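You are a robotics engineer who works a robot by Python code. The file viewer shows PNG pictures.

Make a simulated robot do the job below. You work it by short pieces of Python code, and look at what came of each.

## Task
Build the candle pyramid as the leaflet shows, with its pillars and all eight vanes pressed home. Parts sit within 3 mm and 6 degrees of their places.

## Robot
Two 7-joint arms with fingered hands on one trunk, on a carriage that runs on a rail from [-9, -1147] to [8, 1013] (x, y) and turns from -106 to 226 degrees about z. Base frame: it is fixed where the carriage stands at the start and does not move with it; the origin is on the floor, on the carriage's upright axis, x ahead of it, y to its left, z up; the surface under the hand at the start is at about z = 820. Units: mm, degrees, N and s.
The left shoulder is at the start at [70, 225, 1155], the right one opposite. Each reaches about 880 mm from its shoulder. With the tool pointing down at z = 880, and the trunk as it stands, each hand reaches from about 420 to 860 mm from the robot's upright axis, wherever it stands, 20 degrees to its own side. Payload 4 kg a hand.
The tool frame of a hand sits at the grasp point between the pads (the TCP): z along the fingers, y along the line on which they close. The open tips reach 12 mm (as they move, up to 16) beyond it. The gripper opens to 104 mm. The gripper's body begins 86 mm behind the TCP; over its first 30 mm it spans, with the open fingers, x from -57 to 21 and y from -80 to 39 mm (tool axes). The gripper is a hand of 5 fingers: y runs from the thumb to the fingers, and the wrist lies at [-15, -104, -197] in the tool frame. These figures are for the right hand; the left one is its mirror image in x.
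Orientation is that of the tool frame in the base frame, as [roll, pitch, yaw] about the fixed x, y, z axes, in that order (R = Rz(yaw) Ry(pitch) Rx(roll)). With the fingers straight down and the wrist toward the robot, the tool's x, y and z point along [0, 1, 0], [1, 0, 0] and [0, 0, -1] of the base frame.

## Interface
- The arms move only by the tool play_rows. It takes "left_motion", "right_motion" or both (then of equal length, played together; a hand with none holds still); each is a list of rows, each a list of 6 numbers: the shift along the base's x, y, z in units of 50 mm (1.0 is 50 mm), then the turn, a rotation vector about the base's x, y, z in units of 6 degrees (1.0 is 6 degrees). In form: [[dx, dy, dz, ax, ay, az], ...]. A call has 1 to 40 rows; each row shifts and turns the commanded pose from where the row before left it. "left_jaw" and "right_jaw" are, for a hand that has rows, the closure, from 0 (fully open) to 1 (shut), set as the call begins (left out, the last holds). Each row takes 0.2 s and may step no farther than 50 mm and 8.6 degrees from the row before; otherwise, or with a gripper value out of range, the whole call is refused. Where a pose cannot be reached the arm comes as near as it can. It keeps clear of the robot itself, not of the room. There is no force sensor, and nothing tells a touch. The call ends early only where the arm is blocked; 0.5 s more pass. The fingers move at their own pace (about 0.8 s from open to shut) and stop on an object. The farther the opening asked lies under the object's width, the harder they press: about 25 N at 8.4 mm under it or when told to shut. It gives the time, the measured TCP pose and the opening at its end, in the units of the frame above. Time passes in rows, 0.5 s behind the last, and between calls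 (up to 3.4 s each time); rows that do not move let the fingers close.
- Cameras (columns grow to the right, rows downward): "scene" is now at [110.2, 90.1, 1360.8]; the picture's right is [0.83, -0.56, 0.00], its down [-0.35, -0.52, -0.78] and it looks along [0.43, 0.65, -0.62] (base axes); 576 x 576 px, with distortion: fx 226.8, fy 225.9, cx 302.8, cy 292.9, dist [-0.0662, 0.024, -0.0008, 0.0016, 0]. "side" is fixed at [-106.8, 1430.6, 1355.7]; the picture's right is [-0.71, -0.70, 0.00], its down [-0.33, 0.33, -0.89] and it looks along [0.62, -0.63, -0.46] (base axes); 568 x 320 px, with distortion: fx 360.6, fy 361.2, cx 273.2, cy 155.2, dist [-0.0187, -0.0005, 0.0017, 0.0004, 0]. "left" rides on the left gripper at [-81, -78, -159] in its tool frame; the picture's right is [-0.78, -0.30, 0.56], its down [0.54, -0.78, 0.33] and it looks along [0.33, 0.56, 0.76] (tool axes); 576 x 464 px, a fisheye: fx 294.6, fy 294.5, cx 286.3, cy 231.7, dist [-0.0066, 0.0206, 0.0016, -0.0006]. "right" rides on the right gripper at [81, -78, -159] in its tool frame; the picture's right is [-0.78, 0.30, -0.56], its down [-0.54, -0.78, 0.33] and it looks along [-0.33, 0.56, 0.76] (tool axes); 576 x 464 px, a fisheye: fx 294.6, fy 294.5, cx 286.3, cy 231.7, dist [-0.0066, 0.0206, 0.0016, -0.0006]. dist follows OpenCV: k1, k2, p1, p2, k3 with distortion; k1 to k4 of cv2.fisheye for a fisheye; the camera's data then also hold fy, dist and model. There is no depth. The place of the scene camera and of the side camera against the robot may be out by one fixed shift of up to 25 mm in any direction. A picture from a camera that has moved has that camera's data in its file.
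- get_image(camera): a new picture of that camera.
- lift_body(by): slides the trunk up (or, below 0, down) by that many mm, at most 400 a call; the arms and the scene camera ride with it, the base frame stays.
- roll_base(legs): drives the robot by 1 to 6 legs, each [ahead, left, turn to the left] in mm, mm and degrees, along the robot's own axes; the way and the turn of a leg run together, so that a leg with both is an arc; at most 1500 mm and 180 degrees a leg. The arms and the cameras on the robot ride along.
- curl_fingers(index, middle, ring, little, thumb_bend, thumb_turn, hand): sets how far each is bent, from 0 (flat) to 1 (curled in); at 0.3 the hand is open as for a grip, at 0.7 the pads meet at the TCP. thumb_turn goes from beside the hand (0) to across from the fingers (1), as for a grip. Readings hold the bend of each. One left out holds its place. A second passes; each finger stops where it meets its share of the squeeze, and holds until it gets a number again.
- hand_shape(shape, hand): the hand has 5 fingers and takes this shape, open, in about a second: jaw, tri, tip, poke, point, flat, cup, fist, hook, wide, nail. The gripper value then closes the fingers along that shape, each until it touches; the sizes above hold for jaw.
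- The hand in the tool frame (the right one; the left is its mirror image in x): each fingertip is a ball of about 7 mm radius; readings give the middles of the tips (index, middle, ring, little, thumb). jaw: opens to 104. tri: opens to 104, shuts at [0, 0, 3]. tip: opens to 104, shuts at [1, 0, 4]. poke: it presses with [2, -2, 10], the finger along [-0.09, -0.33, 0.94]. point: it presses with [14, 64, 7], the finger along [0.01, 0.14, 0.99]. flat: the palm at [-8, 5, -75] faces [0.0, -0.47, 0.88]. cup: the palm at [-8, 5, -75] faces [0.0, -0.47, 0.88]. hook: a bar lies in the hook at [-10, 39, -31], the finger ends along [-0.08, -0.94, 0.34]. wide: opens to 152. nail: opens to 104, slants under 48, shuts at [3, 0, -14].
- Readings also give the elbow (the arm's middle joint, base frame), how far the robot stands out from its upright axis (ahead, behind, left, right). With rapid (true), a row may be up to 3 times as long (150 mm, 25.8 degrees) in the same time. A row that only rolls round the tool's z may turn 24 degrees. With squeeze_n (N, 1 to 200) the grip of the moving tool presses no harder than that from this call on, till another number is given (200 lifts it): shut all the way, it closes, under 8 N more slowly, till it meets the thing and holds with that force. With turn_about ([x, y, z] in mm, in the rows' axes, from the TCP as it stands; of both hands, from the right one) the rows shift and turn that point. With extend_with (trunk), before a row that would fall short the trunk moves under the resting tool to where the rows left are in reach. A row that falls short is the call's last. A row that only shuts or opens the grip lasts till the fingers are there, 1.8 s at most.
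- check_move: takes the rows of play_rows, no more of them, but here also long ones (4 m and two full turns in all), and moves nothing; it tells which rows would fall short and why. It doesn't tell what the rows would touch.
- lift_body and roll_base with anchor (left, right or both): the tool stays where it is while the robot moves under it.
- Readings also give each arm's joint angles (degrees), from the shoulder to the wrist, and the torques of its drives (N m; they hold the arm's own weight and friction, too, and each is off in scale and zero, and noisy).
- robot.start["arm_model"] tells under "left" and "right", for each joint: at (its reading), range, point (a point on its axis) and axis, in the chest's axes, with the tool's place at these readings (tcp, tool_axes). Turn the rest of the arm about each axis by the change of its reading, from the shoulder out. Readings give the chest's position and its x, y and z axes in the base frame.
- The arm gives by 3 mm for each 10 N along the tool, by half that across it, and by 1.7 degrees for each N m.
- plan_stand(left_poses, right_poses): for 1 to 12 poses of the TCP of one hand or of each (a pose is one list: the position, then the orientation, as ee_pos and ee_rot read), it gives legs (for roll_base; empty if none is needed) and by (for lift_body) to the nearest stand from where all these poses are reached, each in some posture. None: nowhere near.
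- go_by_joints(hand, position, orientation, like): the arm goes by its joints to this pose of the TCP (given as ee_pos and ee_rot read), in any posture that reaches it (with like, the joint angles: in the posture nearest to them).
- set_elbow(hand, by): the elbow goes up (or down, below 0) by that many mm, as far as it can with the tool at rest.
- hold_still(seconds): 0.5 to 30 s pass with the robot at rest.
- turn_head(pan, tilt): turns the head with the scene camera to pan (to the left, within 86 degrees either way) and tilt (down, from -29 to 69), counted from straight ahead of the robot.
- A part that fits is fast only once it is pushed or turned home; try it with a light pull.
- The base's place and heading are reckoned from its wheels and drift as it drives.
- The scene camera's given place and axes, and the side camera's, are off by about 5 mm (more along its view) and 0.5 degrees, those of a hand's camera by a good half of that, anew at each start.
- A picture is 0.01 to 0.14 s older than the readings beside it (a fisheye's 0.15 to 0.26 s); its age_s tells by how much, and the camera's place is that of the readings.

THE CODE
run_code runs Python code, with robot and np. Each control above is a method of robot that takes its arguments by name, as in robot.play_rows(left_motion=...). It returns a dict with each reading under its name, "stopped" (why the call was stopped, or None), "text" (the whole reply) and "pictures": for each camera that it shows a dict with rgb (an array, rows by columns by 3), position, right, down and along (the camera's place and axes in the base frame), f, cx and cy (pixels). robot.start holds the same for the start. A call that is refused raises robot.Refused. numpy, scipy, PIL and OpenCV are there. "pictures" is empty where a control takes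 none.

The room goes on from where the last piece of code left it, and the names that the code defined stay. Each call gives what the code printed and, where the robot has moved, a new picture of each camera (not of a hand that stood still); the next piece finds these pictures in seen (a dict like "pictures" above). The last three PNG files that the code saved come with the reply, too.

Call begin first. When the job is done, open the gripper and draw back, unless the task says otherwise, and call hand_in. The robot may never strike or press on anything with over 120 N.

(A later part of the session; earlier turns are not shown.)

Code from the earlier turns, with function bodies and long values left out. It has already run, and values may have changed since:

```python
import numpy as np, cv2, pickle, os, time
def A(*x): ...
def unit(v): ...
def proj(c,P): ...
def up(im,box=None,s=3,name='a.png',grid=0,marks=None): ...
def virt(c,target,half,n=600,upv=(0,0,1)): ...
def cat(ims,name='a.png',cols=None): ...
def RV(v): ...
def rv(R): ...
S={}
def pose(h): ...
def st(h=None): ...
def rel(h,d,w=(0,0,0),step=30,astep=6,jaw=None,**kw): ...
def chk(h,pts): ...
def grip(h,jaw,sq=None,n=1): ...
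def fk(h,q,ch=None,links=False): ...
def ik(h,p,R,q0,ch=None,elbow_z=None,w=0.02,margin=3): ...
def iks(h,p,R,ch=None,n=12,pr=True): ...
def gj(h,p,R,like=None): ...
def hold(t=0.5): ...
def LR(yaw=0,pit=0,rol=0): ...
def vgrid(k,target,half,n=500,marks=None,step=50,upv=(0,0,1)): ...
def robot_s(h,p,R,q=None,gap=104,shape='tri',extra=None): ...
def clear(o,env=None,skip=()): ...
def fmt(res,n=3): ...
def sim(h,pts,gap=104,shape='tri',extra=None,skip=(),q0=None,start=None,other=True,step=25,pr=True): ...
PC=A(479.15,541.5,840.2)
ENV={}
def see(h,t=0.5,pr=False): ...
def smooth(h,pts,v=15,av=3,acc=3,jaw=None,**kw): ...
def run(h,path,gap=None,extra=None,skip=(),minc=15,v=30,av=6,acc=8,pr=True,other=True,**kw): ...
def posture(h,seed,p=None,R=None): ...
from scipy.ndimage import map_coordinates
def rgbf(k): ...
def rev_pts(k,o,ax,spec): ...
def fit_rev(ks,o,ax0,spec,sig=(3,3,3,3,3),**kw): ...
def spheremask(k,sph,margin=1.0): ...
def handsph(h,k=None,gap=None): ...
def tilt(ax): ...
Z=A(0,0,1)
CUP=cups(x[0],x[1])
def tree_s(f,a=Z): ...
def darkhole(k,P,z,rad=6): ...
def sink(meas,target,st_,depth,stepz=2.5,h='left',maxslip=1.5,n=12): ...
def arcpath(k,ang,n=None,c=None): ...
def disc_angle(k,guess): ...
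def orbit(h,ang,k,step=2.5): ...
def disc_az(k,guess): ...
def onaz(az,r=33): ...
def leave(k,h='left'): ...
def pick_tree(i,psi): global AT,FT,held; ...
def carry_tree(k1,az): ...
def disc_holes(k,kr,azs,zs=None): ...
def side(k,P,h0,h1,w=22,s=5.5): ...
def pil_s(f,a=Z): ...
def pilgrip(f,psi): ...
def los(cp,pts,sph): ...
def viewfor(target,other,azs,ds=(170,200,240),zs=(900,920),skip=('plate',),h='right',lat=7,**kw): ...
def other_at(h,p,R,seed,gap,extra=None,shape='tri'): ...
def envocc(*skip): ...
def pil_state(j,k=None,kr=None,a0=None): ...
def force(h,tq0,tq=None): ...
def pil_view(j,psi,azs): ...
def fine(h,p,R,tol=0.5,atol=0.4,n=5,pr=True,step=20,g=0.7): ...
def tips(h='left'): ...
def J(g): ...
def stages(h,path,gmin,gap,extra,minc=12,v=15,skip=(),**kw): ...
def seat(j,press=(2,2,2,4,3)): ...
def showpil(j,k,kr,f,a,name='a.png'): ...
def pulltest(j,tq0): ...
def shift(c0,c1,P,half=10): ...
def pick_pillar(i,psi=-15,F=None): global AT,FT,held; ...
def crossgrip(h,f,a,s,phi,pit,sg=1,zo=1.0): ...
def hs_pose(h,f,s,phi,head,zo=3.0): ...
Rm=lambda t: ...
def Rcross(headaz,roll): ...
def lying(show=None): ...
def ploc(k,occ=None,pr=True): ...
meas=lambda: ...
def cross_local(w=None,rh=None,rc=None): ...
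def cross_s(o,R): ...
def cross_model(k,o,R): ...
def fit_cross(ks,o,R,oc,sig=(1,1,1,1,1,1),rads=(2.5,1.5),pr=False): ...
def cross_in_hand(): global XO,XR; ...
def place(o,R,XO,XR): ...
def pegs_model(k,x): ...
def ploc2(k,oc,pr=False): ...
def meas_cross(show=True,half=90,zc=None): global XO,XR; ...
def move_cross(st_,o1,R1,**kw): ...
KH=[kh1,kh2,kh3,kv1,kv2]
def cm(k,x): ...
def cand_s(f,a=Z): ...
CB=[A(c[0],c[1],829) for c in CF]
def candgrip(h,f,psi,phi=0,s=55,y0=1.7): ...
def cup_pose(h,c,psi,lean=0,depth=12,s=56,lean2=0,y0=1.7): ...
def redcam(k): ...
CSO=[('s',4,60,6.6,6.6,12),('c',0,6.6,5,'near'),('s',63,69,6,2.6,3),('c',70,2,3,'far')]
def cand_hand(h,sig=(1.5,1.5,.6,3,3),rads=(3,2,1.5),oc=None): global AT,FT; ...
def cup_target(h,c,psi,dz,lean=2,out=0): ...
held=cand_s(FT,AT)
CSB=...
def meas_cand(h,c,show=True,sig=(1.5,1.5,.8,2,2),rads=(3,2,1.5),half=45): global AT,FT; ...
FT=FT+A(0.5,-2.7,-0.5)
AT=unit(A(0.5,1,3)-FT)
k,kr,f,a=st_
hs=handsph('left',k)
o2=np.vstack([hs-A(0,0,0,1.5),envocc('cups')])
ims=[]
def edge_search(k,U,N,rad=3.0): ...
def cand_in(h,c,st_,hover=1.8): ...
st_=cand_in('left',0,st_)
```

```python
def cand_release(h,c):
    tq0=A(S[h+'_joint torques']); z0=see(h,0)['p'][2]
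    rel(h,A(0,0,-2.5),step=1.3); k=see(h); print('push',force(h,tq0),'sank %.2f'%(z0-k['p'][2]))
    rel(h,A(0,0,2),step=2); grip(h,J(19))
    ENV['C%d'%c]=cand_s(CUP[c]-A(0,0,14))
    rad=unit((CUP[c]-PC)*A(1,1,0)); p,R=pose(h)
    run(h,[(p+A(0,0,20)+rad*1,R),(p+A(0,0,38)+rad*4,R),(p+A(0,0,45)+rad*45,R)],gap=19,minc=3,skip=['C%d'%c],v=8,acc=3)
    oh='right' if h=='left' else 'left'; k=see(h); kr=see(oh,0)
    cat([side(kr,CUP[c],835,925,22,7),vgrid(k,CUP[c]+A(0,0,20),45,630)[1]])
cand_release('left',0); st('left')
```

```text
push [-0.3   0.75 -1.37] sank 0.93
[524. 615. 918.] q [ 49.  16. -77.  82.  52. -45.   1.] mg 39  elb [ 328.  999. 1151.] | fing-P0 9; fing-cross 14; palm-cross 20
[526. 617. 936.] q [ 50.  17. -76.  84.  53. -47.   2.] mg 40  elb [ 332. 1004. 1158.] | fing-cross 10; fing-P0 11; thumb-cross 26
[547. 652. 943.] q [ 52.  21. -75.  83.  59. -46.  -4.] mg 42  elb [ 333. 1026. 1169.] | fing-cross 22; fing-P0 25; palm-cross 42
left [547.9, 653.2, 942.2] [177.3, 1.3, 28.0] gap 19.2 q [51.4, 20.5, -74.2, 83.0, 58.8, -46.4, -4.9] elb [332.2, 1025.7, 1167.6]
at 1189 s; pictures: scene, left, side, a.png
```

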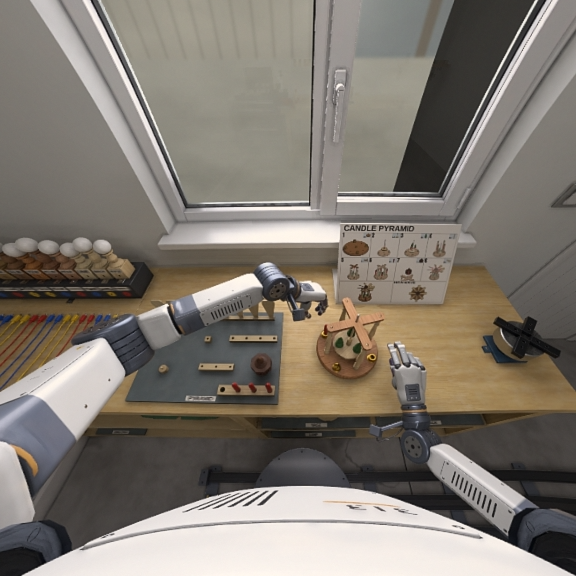

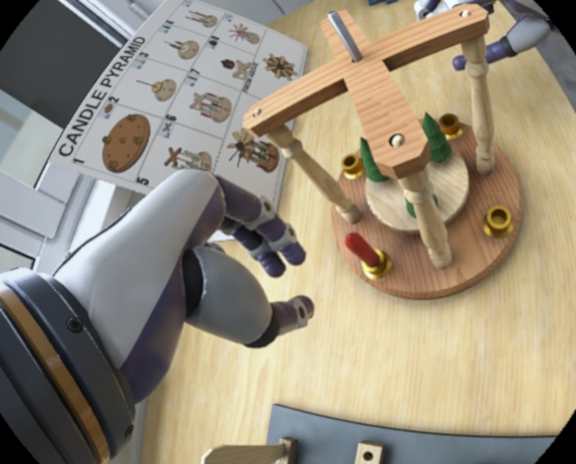

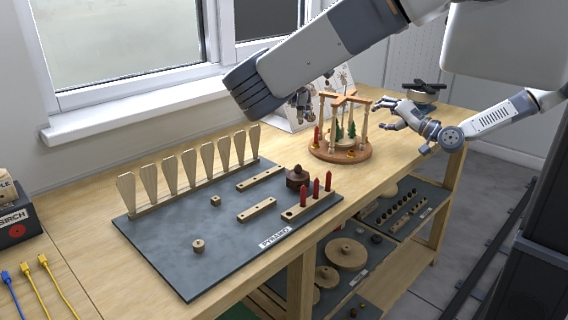

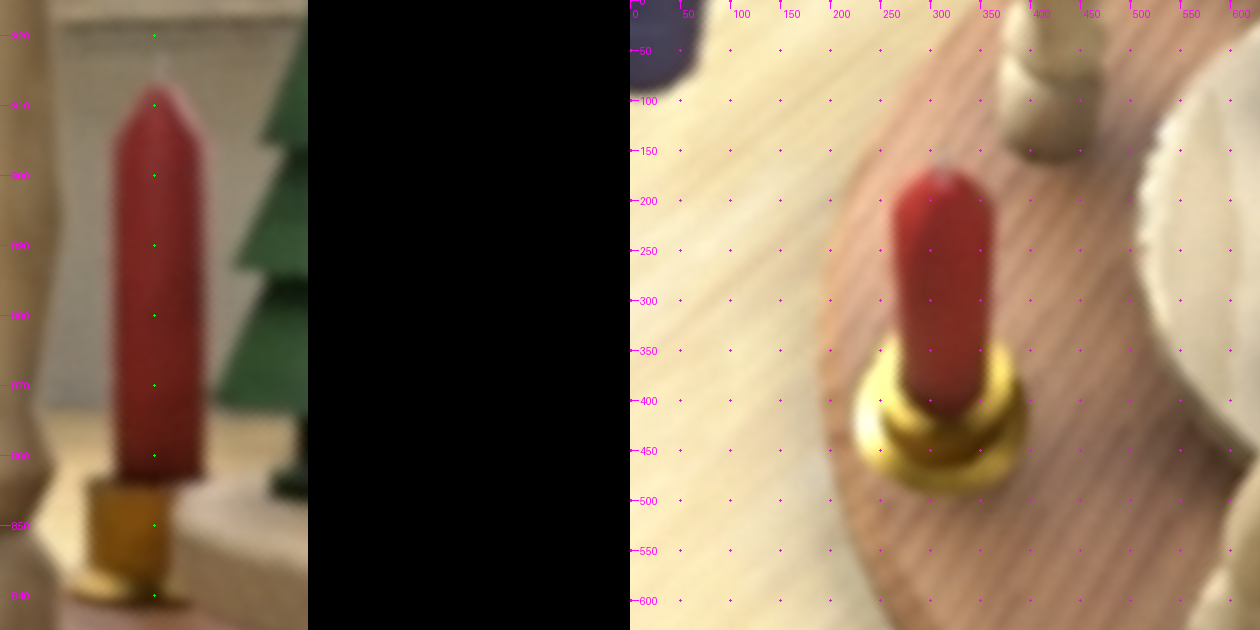

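```python
def fine(h,p,R,tol=0.5,atol=0.4,n=5,pr=True,step=20,g=0.55):
    for i in range(n+1):
        k=see(h); e=A(p)-k['p']; w=rv(R@k['R'].T)
        if (np.linalg.norm(e*A(1,1,0.6))<tol and np.linalg.norm(w)<atol) or i==n: break
        gg=0.95 if np.linalg.norm(e)>3 else g
        rel(h,e*gg,w*gg if np.linalg.norm(w)>0.25 else (0,0,0),step=step)
    if pr: print('fine',h,i,'at',k['p'],'err',e,w)
    return k
def pick_cand(h,i,psi):
    global FT,AT,held
    pk,Rk=candgrip(h,CB[i],psi,s=55,y0=1.0)
    k=fine(h,pk+A(0,0,33),Rk,tol=0.8,n=2)
    f,a=fit_rev([redcam(c) for c in [k]+KH],CB[i],Z,[('s',20,58,6.6,6.6,8)],sig=(1,1,.1,.7,.7),rads=(2,1.5),masks=[spheremask(k,handsph(h,k),0)]+[None]*5)
    pk,Rk=candgrip(h,f+55*a-55*Z,psi,s=55,y0=1.0)
    smooth(h,[(pk+A(0,0,.5),Rk)],v=7); k=fine(h,pk,Rk,tol=0.45,n=6)
    I=[vgrid(k,f+A(0,0,40),40,450,rev_pts(k,f,a,CSO)[0])[1]]
    grip(h,J(15),sq=4); grip(h,J(5.1),sq=6); k0=see(h); print(S[h+'_finger_gap'],tips(h))
    FT=k0['R'].T@(f-k0['p']); AT=unit(A(0,1.0,3)-FT); ENV.pop('cand%d'%i)
    rel(h,A(0,0,6),step=2); hold(2); print(S[h+'_finger_gap'],tips(h))
    if S[h+'_finger_gap']<3: raise RuntimeError('poor grip')
    rel(h,A(0,0,16),step=3); I.append(cand_hand(h,sig=(1.5,1.5,.3,2,2))); hold(3); I.append(cand_hand(h,sig=(1.5,1.5,.3,2,2))); cat(I); held=cand_s(FT,AT)
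p,R=cup_pose('left',1,8,2,-3); OL=other_at('left',p,R,[40,0,-80,99,0,-95,90],8)
vw=viewfor(CUP[1]+A(0,0,2),OL,range(-160,-95,6),n=4,minc=25,skip=('plate','cups'),rolls=range(-105,1,15),uvs=[(110,230),(170,130),(150,340),(80,170)],ds=(200,230,260),zs=(900,925),lat=10)
pk,Rk=candgrip('left',CB[1],-15,s=55)
path=[(A(530,720,975),LR(-50)),(A(430,850,975),LR(-25)),(pk+A(15,0,62),Rk),(pk+A(0,0,36),Rk)]
q,w=sim('left',path,gap=26)
```

```text
56 candidates
0 49 cam [192. 507. 900.] (80, 170) -45 tcp [369. 428. 915.] q [-28.  41. -35.  97.  59.  63. -41.] elb [ -35.  261. 1124.] thumb-table 59; fing-P2 72
1 49 cam [202. 484. 900.] (80, 170) -45 tcp [386. 425. 915.] q [-25.  45. -36.  95.  57.  60. -35.] elb [ -13.  243. 1132.] thumb-table 59; thumb-cups 69
2 48 cam [175. 471. 925.] (80, 170) -45 tcp [360. 412. 928.] q [-32.  50. -33. 103.  61.  58. -40.] elb [ -31.  221. 1164.] thumb-table 75; fing-other.cam 85
3 48 cam [164. 496. 900.] (80, 170) -45 tcp [341. 418. 917.] q [-32.  43. -35.  97.  58.  67. -40.] elb [ -46.  252. 1138.] thumb-table 59; fing-P2 93
[530. 720. 975.] q [ 50.  31. -71.  99.  48. -55.  15.] mg 45  elb [ 309. 1084. 1177.] | fing-C0 43; fing-cross 53; fing-P0 60
[430. 850. 975.] q [ 32.  55. -65. 127.  25. -61.  47.] mg 17  elb [ 194. 1191. 1192.] | fing-vane7 71; thumb-hub 74; fing-hub 76
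[358. 881. 949.] q [ 18.  61. -65. 135.   7. -64.  64.] mg 9  elb [ 137. 1214. 1199.] | thumb-cand1 33; fing-cand1 44; fing-cand2 52
[343. 881. 923.] q [ 14.  61. -67. 133.   1. -61.  66.] mg 10  elb [ 127. 1212. 1192.] | fing-cand1 16; thumb-cand1 17; fing-cand2 30
at 1189 s; pictures: none, as the robot has not moved
```

```python
run('right',[(vw[1][1],vw[1][2])],minc=25,pr=False)
grip('left',J(27)); run('left',path,minc=12,pr=False)
pick_cand('left',1,-15)
p,R=pose('left'); c=1; psi=8
legs=[[(p+A(5,0,58),None),(A(375,790,972),LR(-15))],[(A(365,690,950),LR(0)),cup_target('left',c,psi,18,2,55)],[cup_target('left',c,psi,8,2,16)]]
q,w=sim('left',[pp for l in legs for pp in l]+[cup_target('left',c,psi,4,2,0),cup_target('left',c,psi,-13,2,0)],gap=8,extra=held)
```

```text
fine left 2 at [343.91 882.23 920.07] err [ 0.03 -0.97 -0.07] [-0.29  0.06  0.04]
fit [345.02 880.92 829.    -0.36   0.07] sd [0.28 0.21 0.1  0.36 0.26] n 85 med 0.31
fine left 3 at [343.62 880.96 887.19] err [ 0.09  0.28 -0.19] [ 0.02 -0.13 -0.04]
7.7 [ -7.4  10.7   5.2   8.8   9.9   4.    0.  -11.2   2.6]
7.7 [ -7.4  10.7   5.2   8.8   9.9   4.    0.  -11.2   2.6]
FT [ 0.83  0.61 58.3 ] grip pt [-0.57 -0.12  3.32] axis [-1.45 -0.76] 7.7 [ -7.4  10.7   5.2   8.8   9.9   4.    0.  -11.2   2.6]
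FT [ 0.72  0.43 58.32] grip pt [-0.58 -0.23  3.34] axis [-1.35 -0.69] 7.7 [ -7.4  10.7   5.2   8.8   9.9   4.    0.  -11.2   2.6]
[348. 879. 966.] q [ 19.  62. -65. 139.   8. -67.  64.] mg 5  elb [ 137. 1217. 1203.] | fing-cand2 30; held-cand2 31; held-tray 39
[375. 790. 972.] q [ 25.  42. -67. 134.   7. -82.  61.] mg 6  elb [ 192. 1137. 1127.] | held-cand2 12; held-cand3 25; held-hub 41
[365. 690. 950.] q [  22.   18.  -73.  121.   -9. -100.   72.] mg 12  elb [ 205. 1009. 1062.] | held-cand3 26; held-hub 50; thumb-cand3 56
[360. 616. 932.] q [  20.    4.  -76.  108.  -17. -102.   80.] mg 13  elb [ 198.  931. 1047.] | held-cups 46; fing-cross 48; held-plate 51
[393. 596. 922.] q [ 23.   1. -74. 100. -15. -97.  80.] mg 15  elb [ 213.  910. 1054.] | held-cups 9; fing-P3 21; fing-cross 22
[407. 587. 918.] q [ 24.  -1. -73.  96. -14. -95.  79.] mg 20  elb [ 219.  902. 1057.] | held-cups 0; fing-P3 8; fing-cross 12
[407. 587. 901.] q [ 24.  -0. -73.  94. -15. -93.  81.] mg 22  elb [ 215.  903. 1055.] | held-cups -17; held-plate 1; fing-P3 8
at 1213 s; pictures: scene, right, left, side, a.png
```

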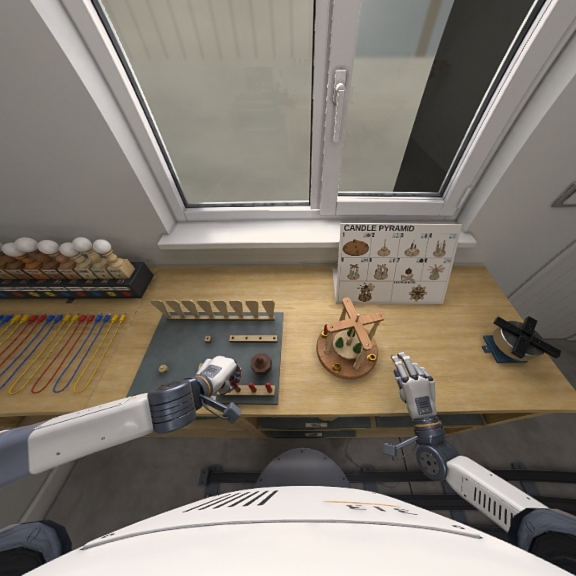

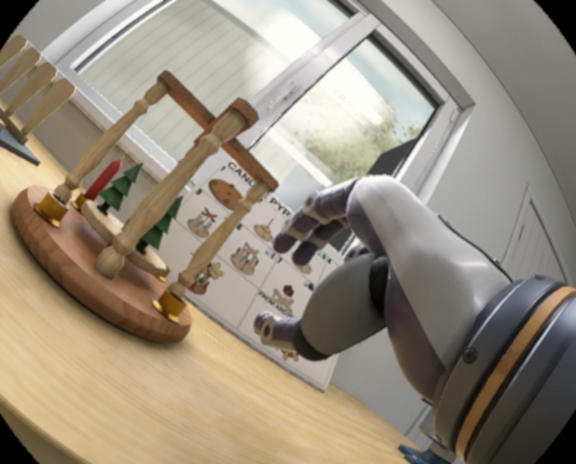

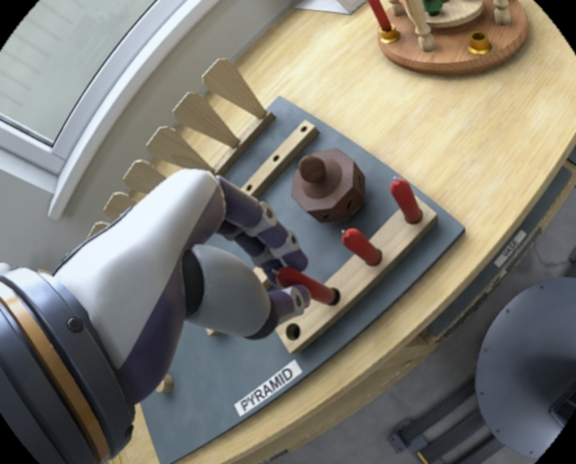

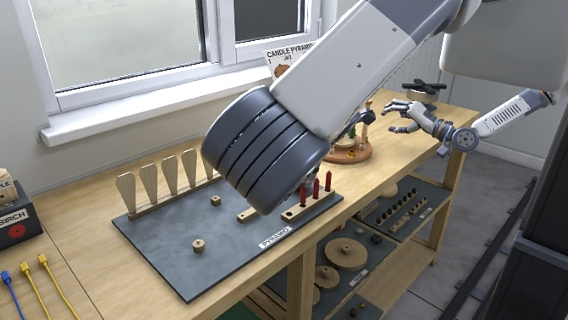

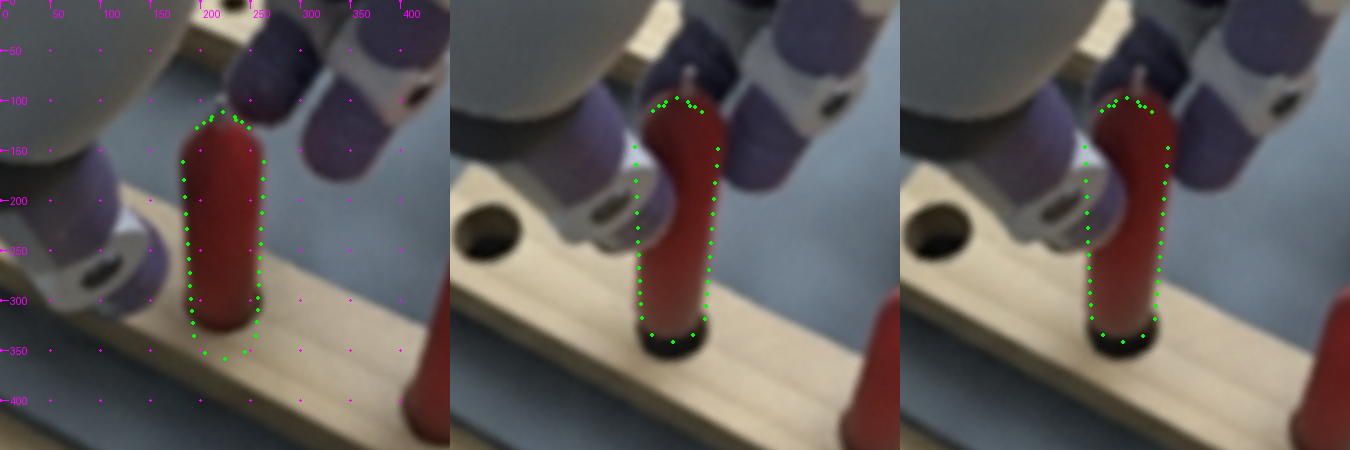

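```python
def meas_cand(h,c,show=True,sig=(1.5,1.5,.8,2,2),rads=(3,2,1.5),half=45):
    global FT,AT
    oh='right' if h=='left' else 'left'
    k=see(h); kr=see(oh,0); hs=handsph(h,k); f=k['p']+k['R']@FT; a=k['R']@AT
    oc=np.vstack([hs,envocc('cups'),cand_s(f,a)]); k=ploc2(k,oc); kr=ploc2(kr,oc); f=k['p']+k['R']@FT
    th=robot_s(h,k['p'],k['R'],None,S[h+'_finger_gap'],'tri')['thumb']+A(0,0,0,2.5)
    o2=np.vstack([hs-A(0,0,0,1),envocc('cups')]); top=CUP[c][2]
    def mk(cam_):
        sm=spheremask(cam_,np.vstack([o2,th]) if cam_ is k else o2,.3)
        return lambda U,P:sm(U,P)&(P[:,2]>top+(0.5 if cam_ is k else 1.5))
    f,a=fit_rev([redcam(k),redcam(kr)],f,a,{h:CSB['own'],oh:CSB['side']},sig=sig,rads=rads,masks=[mk(k),mk(kr)],pr=False)
    FT=k['R'].T@(f-k['p']); AT=k['R'].T@a
    print('foot-cup',f-CUP[c],'tilt',tilt(a),'FT',FT,'tcp',k['p'],S[h+'_finger_gap'])
    if show:
        ims=[]
        for cc,sp in((k,'own'),(kr,'side')):
            v=virt(cc,CUP[c]+A(0,0,22),half,600); ims.append(up(v,None,1,None,marks=proj(v,np.vstack([rev_pts(cc,f,a,CSB[sp])[0],rev_pts(cc,CUP[c],Z,[('c',0,6.8,10)] if sp=='own' else [('s',-10,-1,10,10,4)])[0]]))))
        cat(ims)
    return k,kr,f,a
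CSB={'own':[('s',3,59,6.5,6.5,12),('c',0.3,6.3,7,'near'),('s',62,68,6,2.6,3)],'side':[('s',2,44,6.5,6.5,10),('c',0,6.2,5,'near'),('s',62,68,6,2.6,3)]}
FT=A(0.7,0.3,58); AT=unit(A(0,1.5,3)-FT); held=cand_s(FT,AT)
legs=[[(p+A(15,0,58),None),(A(385,850,975),LR(-15)),(A(380,770,972),LR(-15))],[(A(365,690,950),LR(0)),cup_target('left',c,psi,18,2,55)],[cup_target('left',c,psi,8,2,16)]]
stages('left',legs,3,8,held,minc=8,v=16)
st_=meas_cand('left',c,False,rads=(4,3,2,1.5))
p,R=cup_target('left',c,psi,5,2.5,0); k=st_[0]
print(fmt(clear(robot_s('left',p,R,None,8,'tri'))))
rel('left',p-k['p'],rv(R@k['R'].T),step=6,astep=1)
st_=meas_cand('left',c)
```

```text
[381.6, 771.5, 971.4] 8.2 [ -8.5  10.7   2.8   8.8   9.9   4.    0.  -11.2   2.6]
[357.4, 615.1, 931.6] 7.4 [ -8.9  11.5   4.4   8.8   9.9   4.   -0.2 -10.3   3. ]
[390.2, 595.0, 921.3] 7.9 [ -8.3  11.4   2.4   8.8   9.9   4.   -0.2 -10.3   3. ]
foot-cup [-13.84   6.92  10.71] tilt [-2.69  1.51] FT [-0.77  0.41 56.13] tcp [390.91 594.42 922.89] 7.9
fing-P3 11; fing-cross 15; palm-cross 19
foot-cup [ 1.59 -0.04  5.42] tilt [-2.61  0.84] FT [-0.32  1.07 56.05] tcp [406.26 586.95 917.53] 7.9
at 1223 s; pictures: scene, left, side, a.png
```

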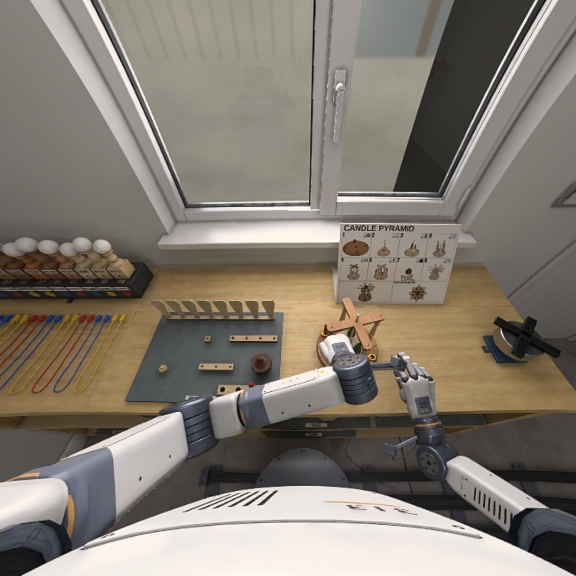

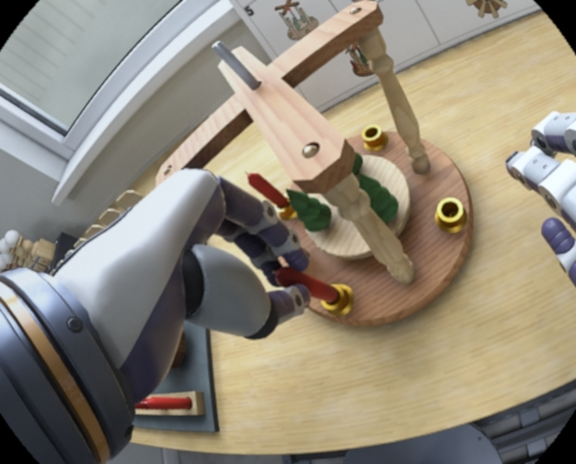

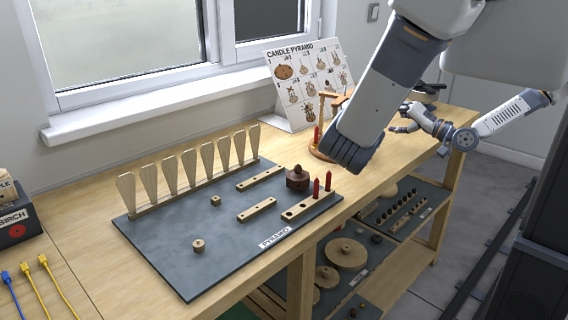

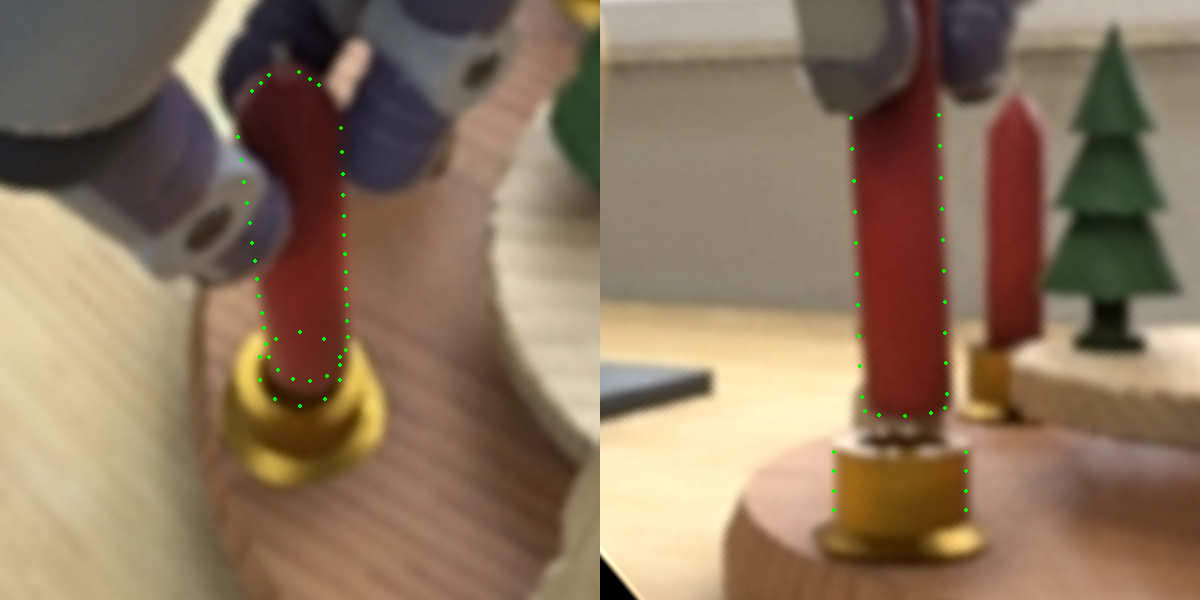

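```python
def cand_in(h,c,st_,hover=2.0):
    k,kr,f,a=st_
    for it in range(4):
        e=CUP[c]+A(0,0,hover)-f
        if np.linalg.norm(e[:2])<0.5 and abs(e[2])<1.2: break
        rel(h,e*A(0.6,0.6,0.9),step=3); k,kr,f,a=meas_cand(h,c,False)
    F0=FT.copy(); tq0=A(S[h+'_joint torques'])
    for it in range(9):
        above=f[2]>CUP[c][2]
        lat=(CUP[c]-f)[:2]*0.4 if above else -a[:2]*2.5-a[:2]*55*0.12
        rel(h,A(lat[0],lat[1],-2.5),step=1.3); k,kr,f,a=meas_cand(h,c,False,sig=(1,1,.5,1.5,1.5)); F=force(h,tq0); print('    F',F)
        if F[2]<-3.5 or F0[2]-FT[2]>2 or f[2]<CUP[c][2]-13.3: break
    return meas_cand(h,c,sig=(1,1,.5,1.5,1.5))
st_=cand_in('left',c,st_)
```

```text
foot-cup [ 1.31 -0.06  3.29] tilt [-2.68  0.55] FT [-0.4   0.75 55.87] tcp [406.29 587.03 915.24] 7.9
foot-cup [-0.92 -0.52  1.46] tilt [-1.73  1.49] FT [-0.71 -0.35 56.17] tcp [405.03 586.99 913.74] 5.9
foot-cup [-0.87 -0.74  1.22] tilt [-1.59  1.64] FT [-0.86 -0.33 56.45] tcp [405.03 586.91 913.78] 7.2
foot-cup [-0.24  0.65  2.36] tilt [-1.28  1.05] FT [-0.52 -0.55 56.56] tcp [405.98 588.04 915.05] 7.2
foot-cup [-0.03  1.02 -1.14] tilt [-1.21  0.86] FT [-0.07 -0.34 56.66] tcp [406.06 587.92 911.65] 7.1
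    F [-0.36  0.06  1.12]
foot-cup [ 0.11  1.07 -3.2 ] tilt [-1.21  0.81] FT [ 0.02 -0.28 56.75] tcp [406.13 587.87 909.68] 7.1
    F [-0.26  0.11  0.84]
foot-cup [ 0.26  1.23 -4.55] tilt [-1.29  0.75] FT [ 0.21 -0.25 56.86] tcp [406.29 587.87 908.45] 7.2
    F [-0.3  -0.11  0.8 ]
foot-cup [ 0.42  0.66 -7.48] tilt [-0.95  0.05] FT [ 0.83 -0.38 56.94] tcp [406.61 586.69 905.63] 7.2
    F [-0.01 -0.03  0.54]
foot-cup [ 0.19  0.93 -9.79] tilt [-0.99 -0.46] FT [ 1.   -0.51 56.89] tcp [406.56 586.8  903.28] 7.5
    F [-0.27  0.    0.95]
foot-cup [  0.34   1.07 -12.19] tilt [-1.16 -0.11] FT [ 1.13 -0.34 57.01] tcp [406.59 586.82 901.01] 7.5
    F [-0.48  0.01  1.24]
foot-cup [  0.33   1.37 -13.74] tilt [-1.    0.28] FT [ 0.65 -0.25 57.01] tcp [406.42 587.58 899.42] 7.8
    F [-1.09  0.45  0.33]
foot-cup [  0.35   1.23 -13.87] tilt [-0.98  0.38] FT [ 0.51 -0.26 57.05] tcp [406.44 587.56 899.34] 7.8
at 1236 s; pictures: scene, left, side, a.png
```

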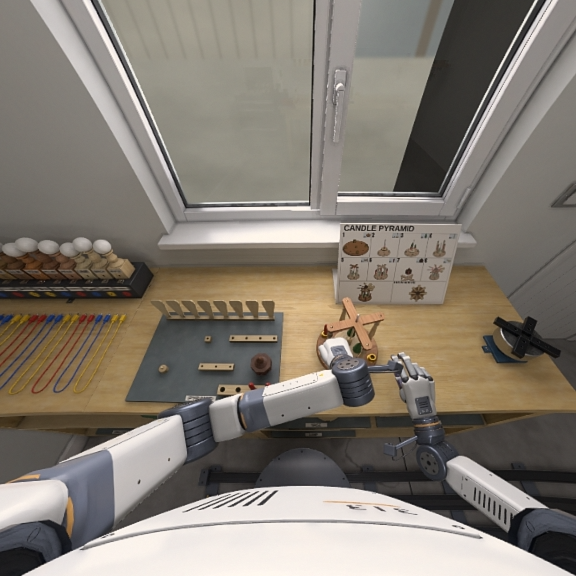

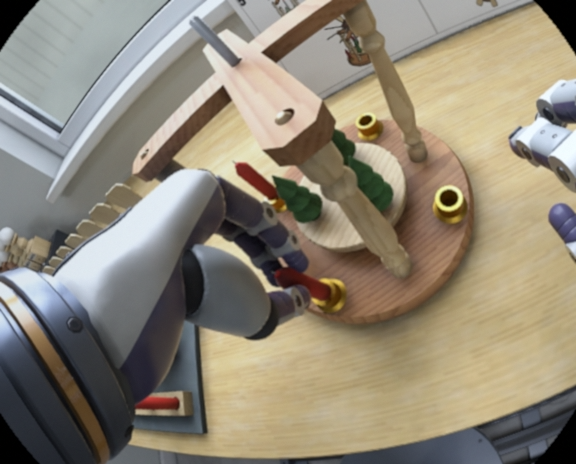

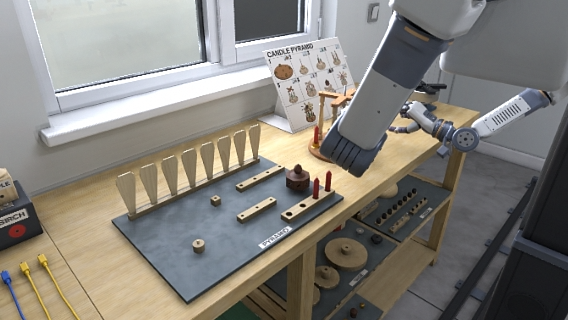

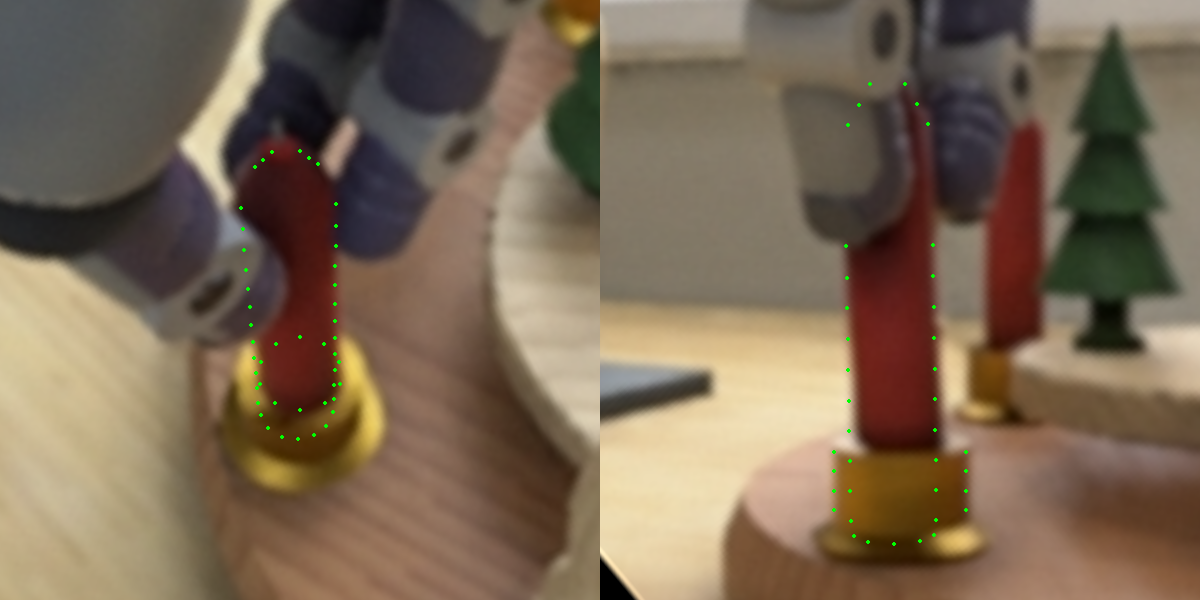

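```python
cand_release('left',1); st()
for i in(3,2):
    for psi in(45,60,75):
        p,R=candgrip('right',CB[i],psi,s=55,y0=1.0); o=iks('right',p,R,pr=False)
        print(i,psi,[(np.round(q).tolist(),round(mg)) for q,mg,_ in o[:3]],fmt(clear(robot_s('right',p,R,None,27,'tri'),skip=['cand%d'%i])))
```

```text
push [-0.49 -0.02 -3.93] sank 1.39
[406. 587. 917.] q [ 24.  -0. -74.  96. -16. -95.  80.] mg 20  elb [ 218.  902. 1059.] | fing-P3 7; fing-cross 14; palm-cross 18
[404. 589. 935.] q [ 25.  -0. -74.  99. -15. -98.  79.] mg 17  elb [ 221.  901. 1061.] | fing-P3 9; fing-cross 9; palm-cross 26
[369. 610. 942.] q [  22.    3.  -76.  107.  -18. -102.   80.] mg 13  elb [ 205.  923. 1053.] | fing-cross 22; fing-P3 25; palm-cross 43
left [370.4, 610.4, 941.6] [177.4, 2.0, 97.7] gap 20.7 q [21.9, 3.1, -75.9, 107.1, -17.5, -102.6, 79.4] elb [207.0, 922.7, 1049.1]
right [385.7, 425.2, 915.3] [115.2, 7.8, 96.4] gap 42.2 q [-24.8, 44.5, -36.2, 94.8, 56.7, 60.2, -35.0] elb [-14.5, 242.0, 1130.4]
3 45 [([55.0, 16.0, -110.0, 109.0, 11.0, -61.0, 73.0], 35), ([31.0, 19.0, -84.0, 109.0, 7.0, -65.0, 46.0], 35), ([4.0, 9.0, -55.0, 109.0, 0.0, -67.0, 13.0], 32)] fing-cand2 11; fing-hub 24; fing-tray 48
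3 60 [([57.0, 18.0, -109.0, 107.0, 18.0, -50.0, 56.0], 37), ([33.0, 21.0, -84.0, 107.0, 19.0, -57.0, 28.0], 37), ([15.0, 15.0, -63.0, 107.0, 16.0, -63.0, 7.0], 37)] fing-cand2 8; fing-hub 25; fing-tray 48
3 75 [([37.0, 21.0, -84.0, 105.0, 34.0, -52.0, 8.0], 39), ([60.0, 19.0, -110.0, 105.0, 31.0, -39.0, 36.0], 37), ([12.0, 13.0, -55.0, 105.0, 29.0, -66.0, -18.0], 36)] fing-cand2 7; fing-hub 27; fing-tray 48
2 45 [([33.0, 11.0, -87.0, 102.0, 7.0, -67.0, 48.0], 34), ([56.0, 7.0, -110.0, 102.0, 14.0, -62.0, 75.0], 30), ([7.0, 3.0, -59.0, 102.0, -3.0, -68.0, 17.0], 26)] thumb-cand3 18; fing-cand3 28; fing-hub 30
2 60 [([35.0, 13.0, -86.0, 102.0, 18.0, -58.0, 31.0], 36), ([57.0, 10.0, -110.0, 102.0, 20.0, -51.0, 58.0], 33), ([18.0, 9.0, -67.0, 102.0, 14.0, -64.0, 11.0], 32)] thumb-cand3 13; fing-hub 29; fing-cand3 34
2 75 [([39.0, 14.0, -86.0, 99.0, 33.0, -52.0, 12.0], 37), ([60.0, 11.0, -110.0, 99.0, 32.0, -40.0, 38.0], 34), ([22.0, 10.0, -67.0, 99.0, 28.0, -62.0, -7.0], 33)] thumb-cand3 7; fing-hub 29; fing-cand3 40
at 1243 s; pictures: scene, left, side, a.png
```

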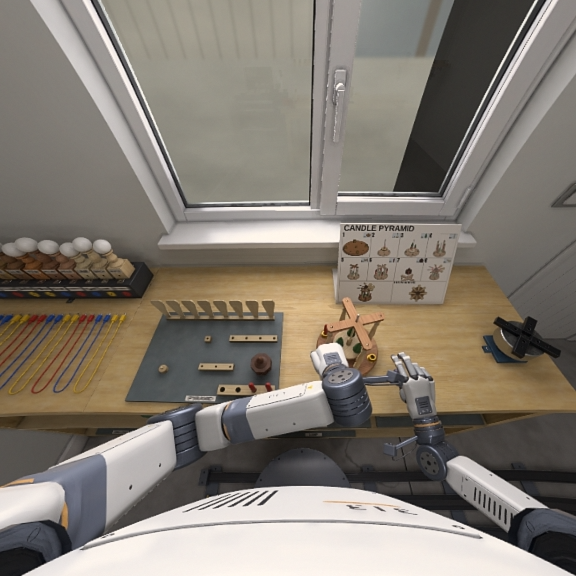

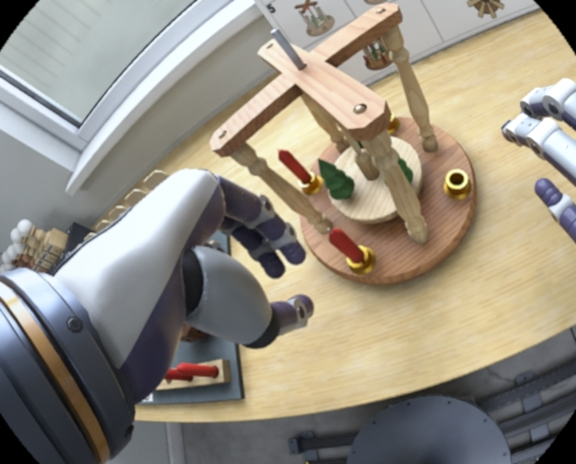

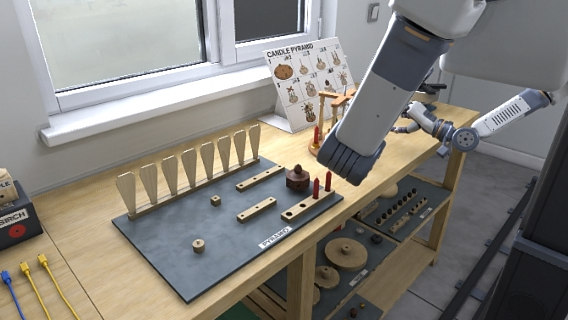

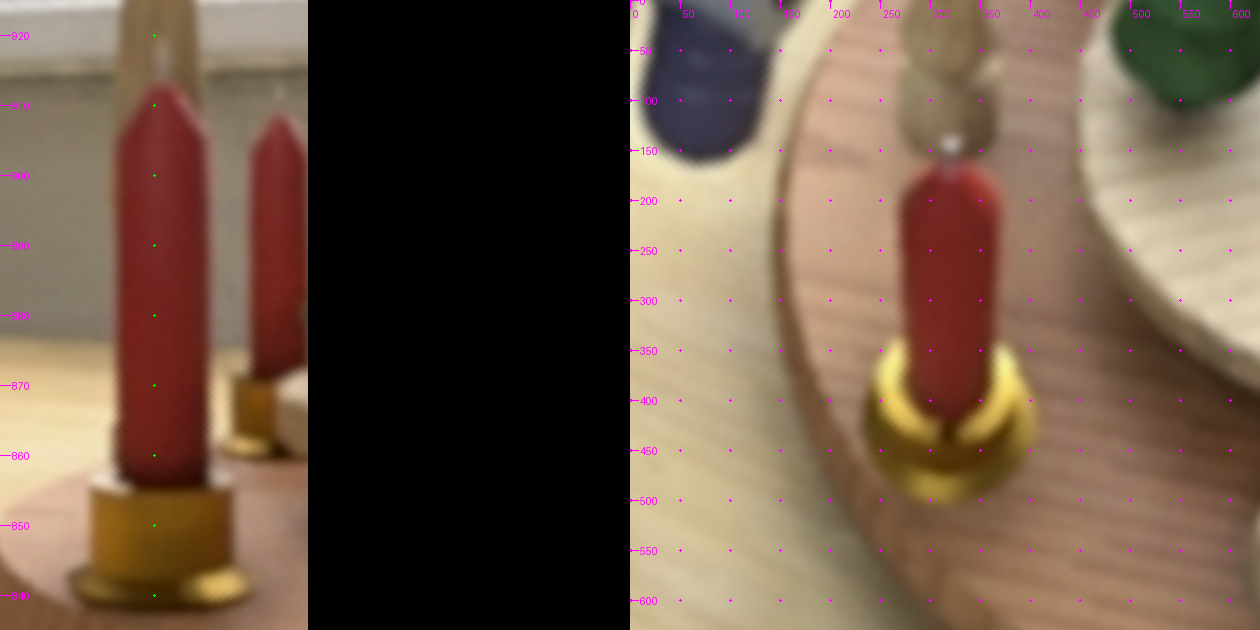

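```python
run('left',[(A(365,690,975),LR(-5)),(A(420,800,1000),LR(-15))],minc=20,pr=False); st('left')
posture('left',[10,40,-25,120,20,-80,30])
run('left',[(A(480,950,1010),LR(0)),(A(500,1120,1030),LR(15))],minc=25)
def jsim(h,q0,q1,gap=30,extra=None,n=16):
    oh='left' if h=='right' else 'right'; O=robot_s(oh,*pose(oh),S[oh+'_joint angles'],S[oh+'_finger_gap'],'tri'); w=[]
    for t in np.linspace(0,1,n):
        q=A(q0)+t*(A(q1)-A(q0)); p,R=fk(h,q)[:2]; o=robot_s(h,p,R,q,gap,'tri',extra); w+=clear(o)[:2]+[(d,k,'other.'+e) for d,k,e in clear(o,O)[:1]]
    w.sort(); return w
p,R=pose('right')
run('right',[(A(380,370,960),R),(A(400,330,1020),RV([0,0,0])@R)],minc=25)
p1,R1=A(400,330,1000),LR(30)
for q,mg,L in iks('right',p1,R1): print(fmt(jsim('right',S['right_joint angles'],q),1))
```

```text
left [420.2, 801.0, 1001.9] [-179.7, -0.3, 75.1] gap 20.7 q [28.9, 41.2, -59.9, 131.1, 16.3, -83.1, 55.0] elb [210.6, 1134.2, 1137.9]
posture [ 10.  28. -38. 131.  10. -88.  34.] err 0.0 dev 10 elbow [ 146. 1071. 1066.]
left [420.1, 800.5, 1001.0] [-179.9, -0.1, 75.0] gap 20.7 q [10.1, 27.7, -38.1, 131.2, 9.6, -87.7, 33.8] elb [143.1, 1072.7, 1066.8]
[ 480.  950. 1010.] q [  7.  40. -19. 125.  22. -81.  35.] mg 13  elb [ 126. 1139. 1105.] | thumb-hub 98; fing-hub 100; thumb-cand2 108
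[ 500. 1120. 1030.] q [  0.  52.   1. 114.  34. -74.  34.] mg 20  elb [  95. 1192. 1155.] | fing-vane2 107; fing-vane1 108; fing-vane3 108
[380. 370. 960.] q [-32.  56. -30. 102.  62.  62. -33.] mg 34  elb [ -16.  198. 1186.] | thumb-table 73; wrist-table 84; fing-cross 87
[ 400.  330. 1020.] q [-40.  68. -21. 110.  72.  63. -32.] mg 26  elb [   5.  162. 1248.] | fing-cross 116; thumb-table 123; fing-P1 124
[  74.   94. -108.  121.   68.  -24.    5.] margin 23 elbow [  74.  133. 1359.] wrist [ 317.  265. 1197.]
[ 24.  94. -60. 121.  67. -21.   9.] margin 23 elbow [  84.  133. 1374.] wrist [ 317.  265. 1197.]
[-25.  50.  19. 121.  65. -63. -19.] margin 23 elbow [   3.  209. 1162.] wrist [ 317.  265. 1197.]
[-43. 127. -18. 121. 115.  18. -18.] margin 20 elbow [ 228.  200. 1498.] wrist [ 317.  265. 1197.]
[-57.  82.  27. 121.  70. -30.  -0.] margin 9 elbow [  55.  136. 1329.] wrist [ 317.  265. 1197.]
[  -4.   96.  -34.  121. -116.   17. -167.] margin 5 elbow [  96.  134. 1389.] wrist [ 317.  265. 1197.]
[-35. 114. -16. 121. 159.   7. -71.] margin 5 elbow [ 168.  160. 1461.] wrist [ 317.  265. 1197.]
fing-cross 20
fing-cross 38
fing-cross 54
fing-cross 116
fing-cross 91
fing-cross 58
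fing-cross 116
at 1252 s; pictures: scene, right, left, side
```

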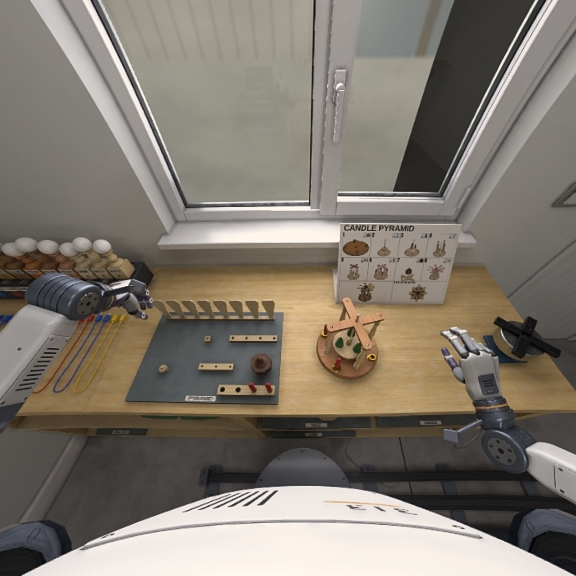

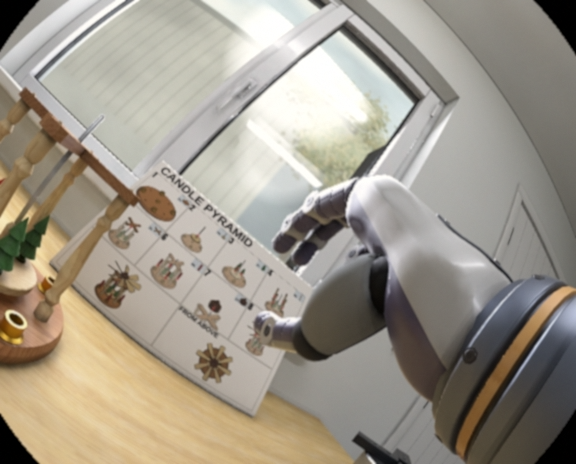

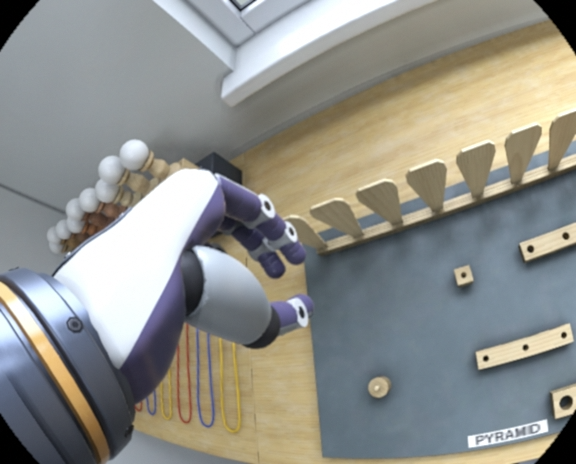

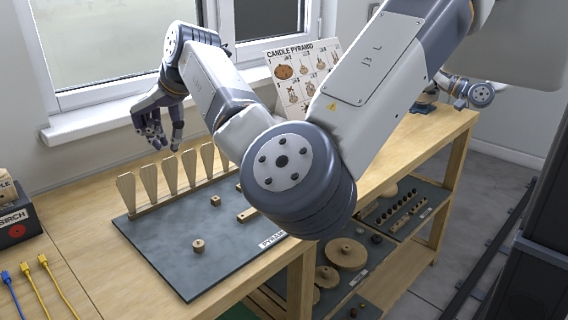

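```python
p1,R1=A(400,285,1000),LR(20)
q1,e,a_,L=ik('right',p1,R1,[-10,60,0,120,62,-55,-15]); w=jsim('right',S['right_joint angles'],q1); print(np.round(q1),e,fmt(w,2))
if w[0][0]>55: gj('right',p1,R1,q1); st('right')
grip('right',J(27),sq=6)
pk,Rk=candgrip('right',CB[2],40,s=55,y0=1)
path=[(A(345,400,990),LR(35)),(A(315,540,990),LR(45)),(A(325,700,975),LR(45)),(pk+A(0,-10,70),Rk),(pk+A(0,0,36),Rk)]
q,w=sim('right',path,gap=27)
```

```text
[-36.  58.  24. 119.  65. -52.  -9.] 3.925525109862275e-05 fing-cross 80; fing-cross 81
right [400.3, 284.3, 998.9] [-180.0, 0.2, 110.0] gap 42.2 q [-35.4, 58.2, 23.4, 118.7, 65.0, -52.2, -8.6] elb [-9.5, 180.3, 1214.0]
[345. 400. 990.] q [-37.  56.  13. 133.  56. -52.  -8.] mg 11  elb [ -20.  187. 1205.] | fing-cross 86; fing-P2 97; palm-cross 115
[315. 540. 990.] q [ 10.  66. -50. 141.  31. -52.  25.] mg 3 err 10.9 elb [ 114.  168. 1217.] | fing-cross 34; fing-P2 41; palm-cross 67
[325. 700. 975.] q [ 50.  35. -95. 132.  16. -71.  59.] mg 3 err 8.9 elb [ 296.  297. 1174.] | fing-cross 37; fing-P2 46; palm-cross 65
[343. 824. 957.] q [ 47.  11. -94. 113.  14. -78.  63.] mg 14  elb [ 323.  429. 1134.] | fing-cand2 42; thumb-cand3 47; fing-cand3 48
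[343. 834. 923.] q [ 45.  10. -96. 108.  11. -74.  64.] mg 33  elb [ 313.  437. 1123.] | fing-cand2 17; thumb-cand2 17; thumb-cand3 30
at 1256 s; pictures: scene, right, side
```

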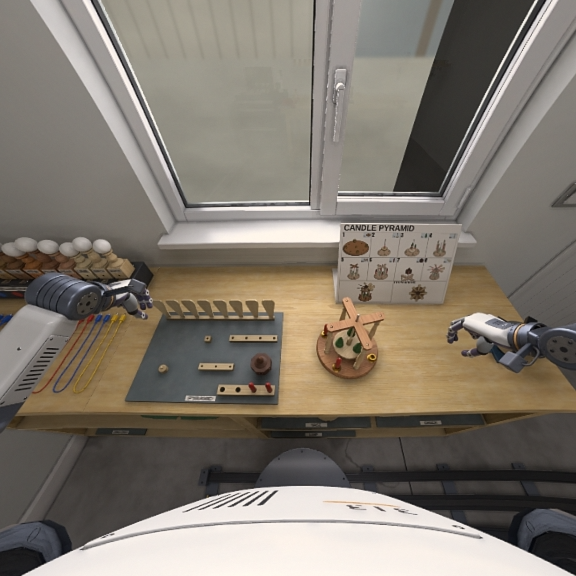

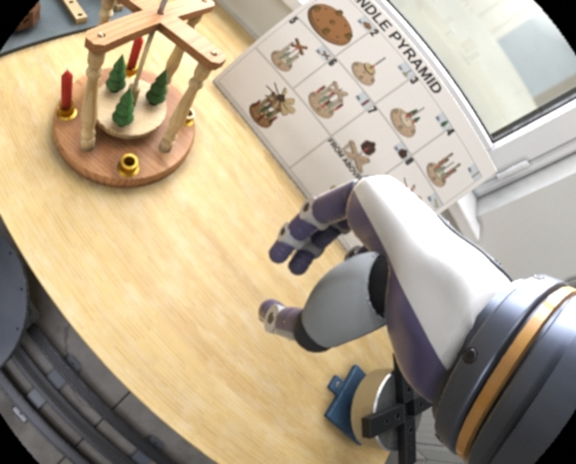

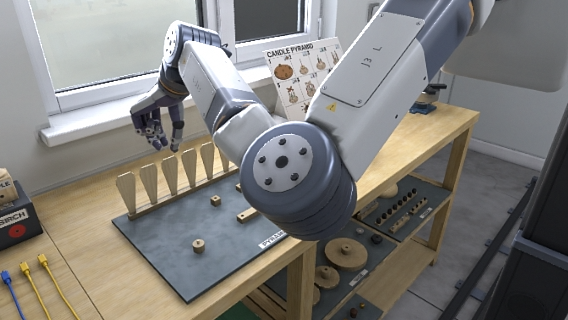

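```python
path=[(A(370,380,945),LR(35)),(A(325,470,925),LR(50)),(A(312,560,925),LR(55)),(A(315,660,935),LR(55)),(A(330,740,965),LR(45)),(pk+A(0,-10,75),Rk),(pk+A(0,0,36),Rk)]
q,w=sim('right',path,gap=27); r=chk('right',path)
```

```text
[370. 380. 945.] q [-30.  56.   4. 123.  58. -47. -14.] mg 21  elb [  -1.  189. 1192.] | fing-cross 93; fing-P1 98; fing-P2 99
[325. 470. 925.] q [-25.  52. -10. 128.  50. -50. -19.] mg 16  elb [   4.  206. 1165.] | fing-cross 41; fing-P2 42; palm-cross 50
[312. 560. 925.] q [-16.  40. -24. 132.  36. -60. -15.] mg 12  elb [  19.  260. 1104.] | fing-cross 20; palm-cross 21; fing-P2 23
[315. 660. 935.] q [ -8.  23. -36. 130.  20. -72. -10.] mg 12  elb [  46.  349. 1048.] | palm-cross 38; fing-cross 43; palm-P2 48
[330. 740. 965.] q [ -4.   6. -44. 127.   1. -82.   0.] mg 14  elb [  63.  449. 1025.] | fing-cand3 54; thumb-cand3 80; fing-cand2 84
[343. 824. 962.] q [ -2.  -6. -51. 114. -11. -81.   7.] mg 17  elb [  79.  526. 1028.] | fing-cand2 47; fing-cand3 48; thumb-cand3 50
[343. 834. 923.] q [ -2.  -6. -51. 108. -12. -74.   9.] mg 17  elb [  73.  522. 1027.] | fing-cand2 17; thumb-cand2 17; thumb-cand3 30
every row is in reach
right fingertips at the last pose, as now bent (base frame): [[352.0, 854.0, 920.0], [364.0, 842.0, 920.0], [353.0, 811.0, 979.0], [360.0, 801.0, 986.0], [326.0, 821.0, 921.0]]
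at 1256 s; pictures: scene, side
```

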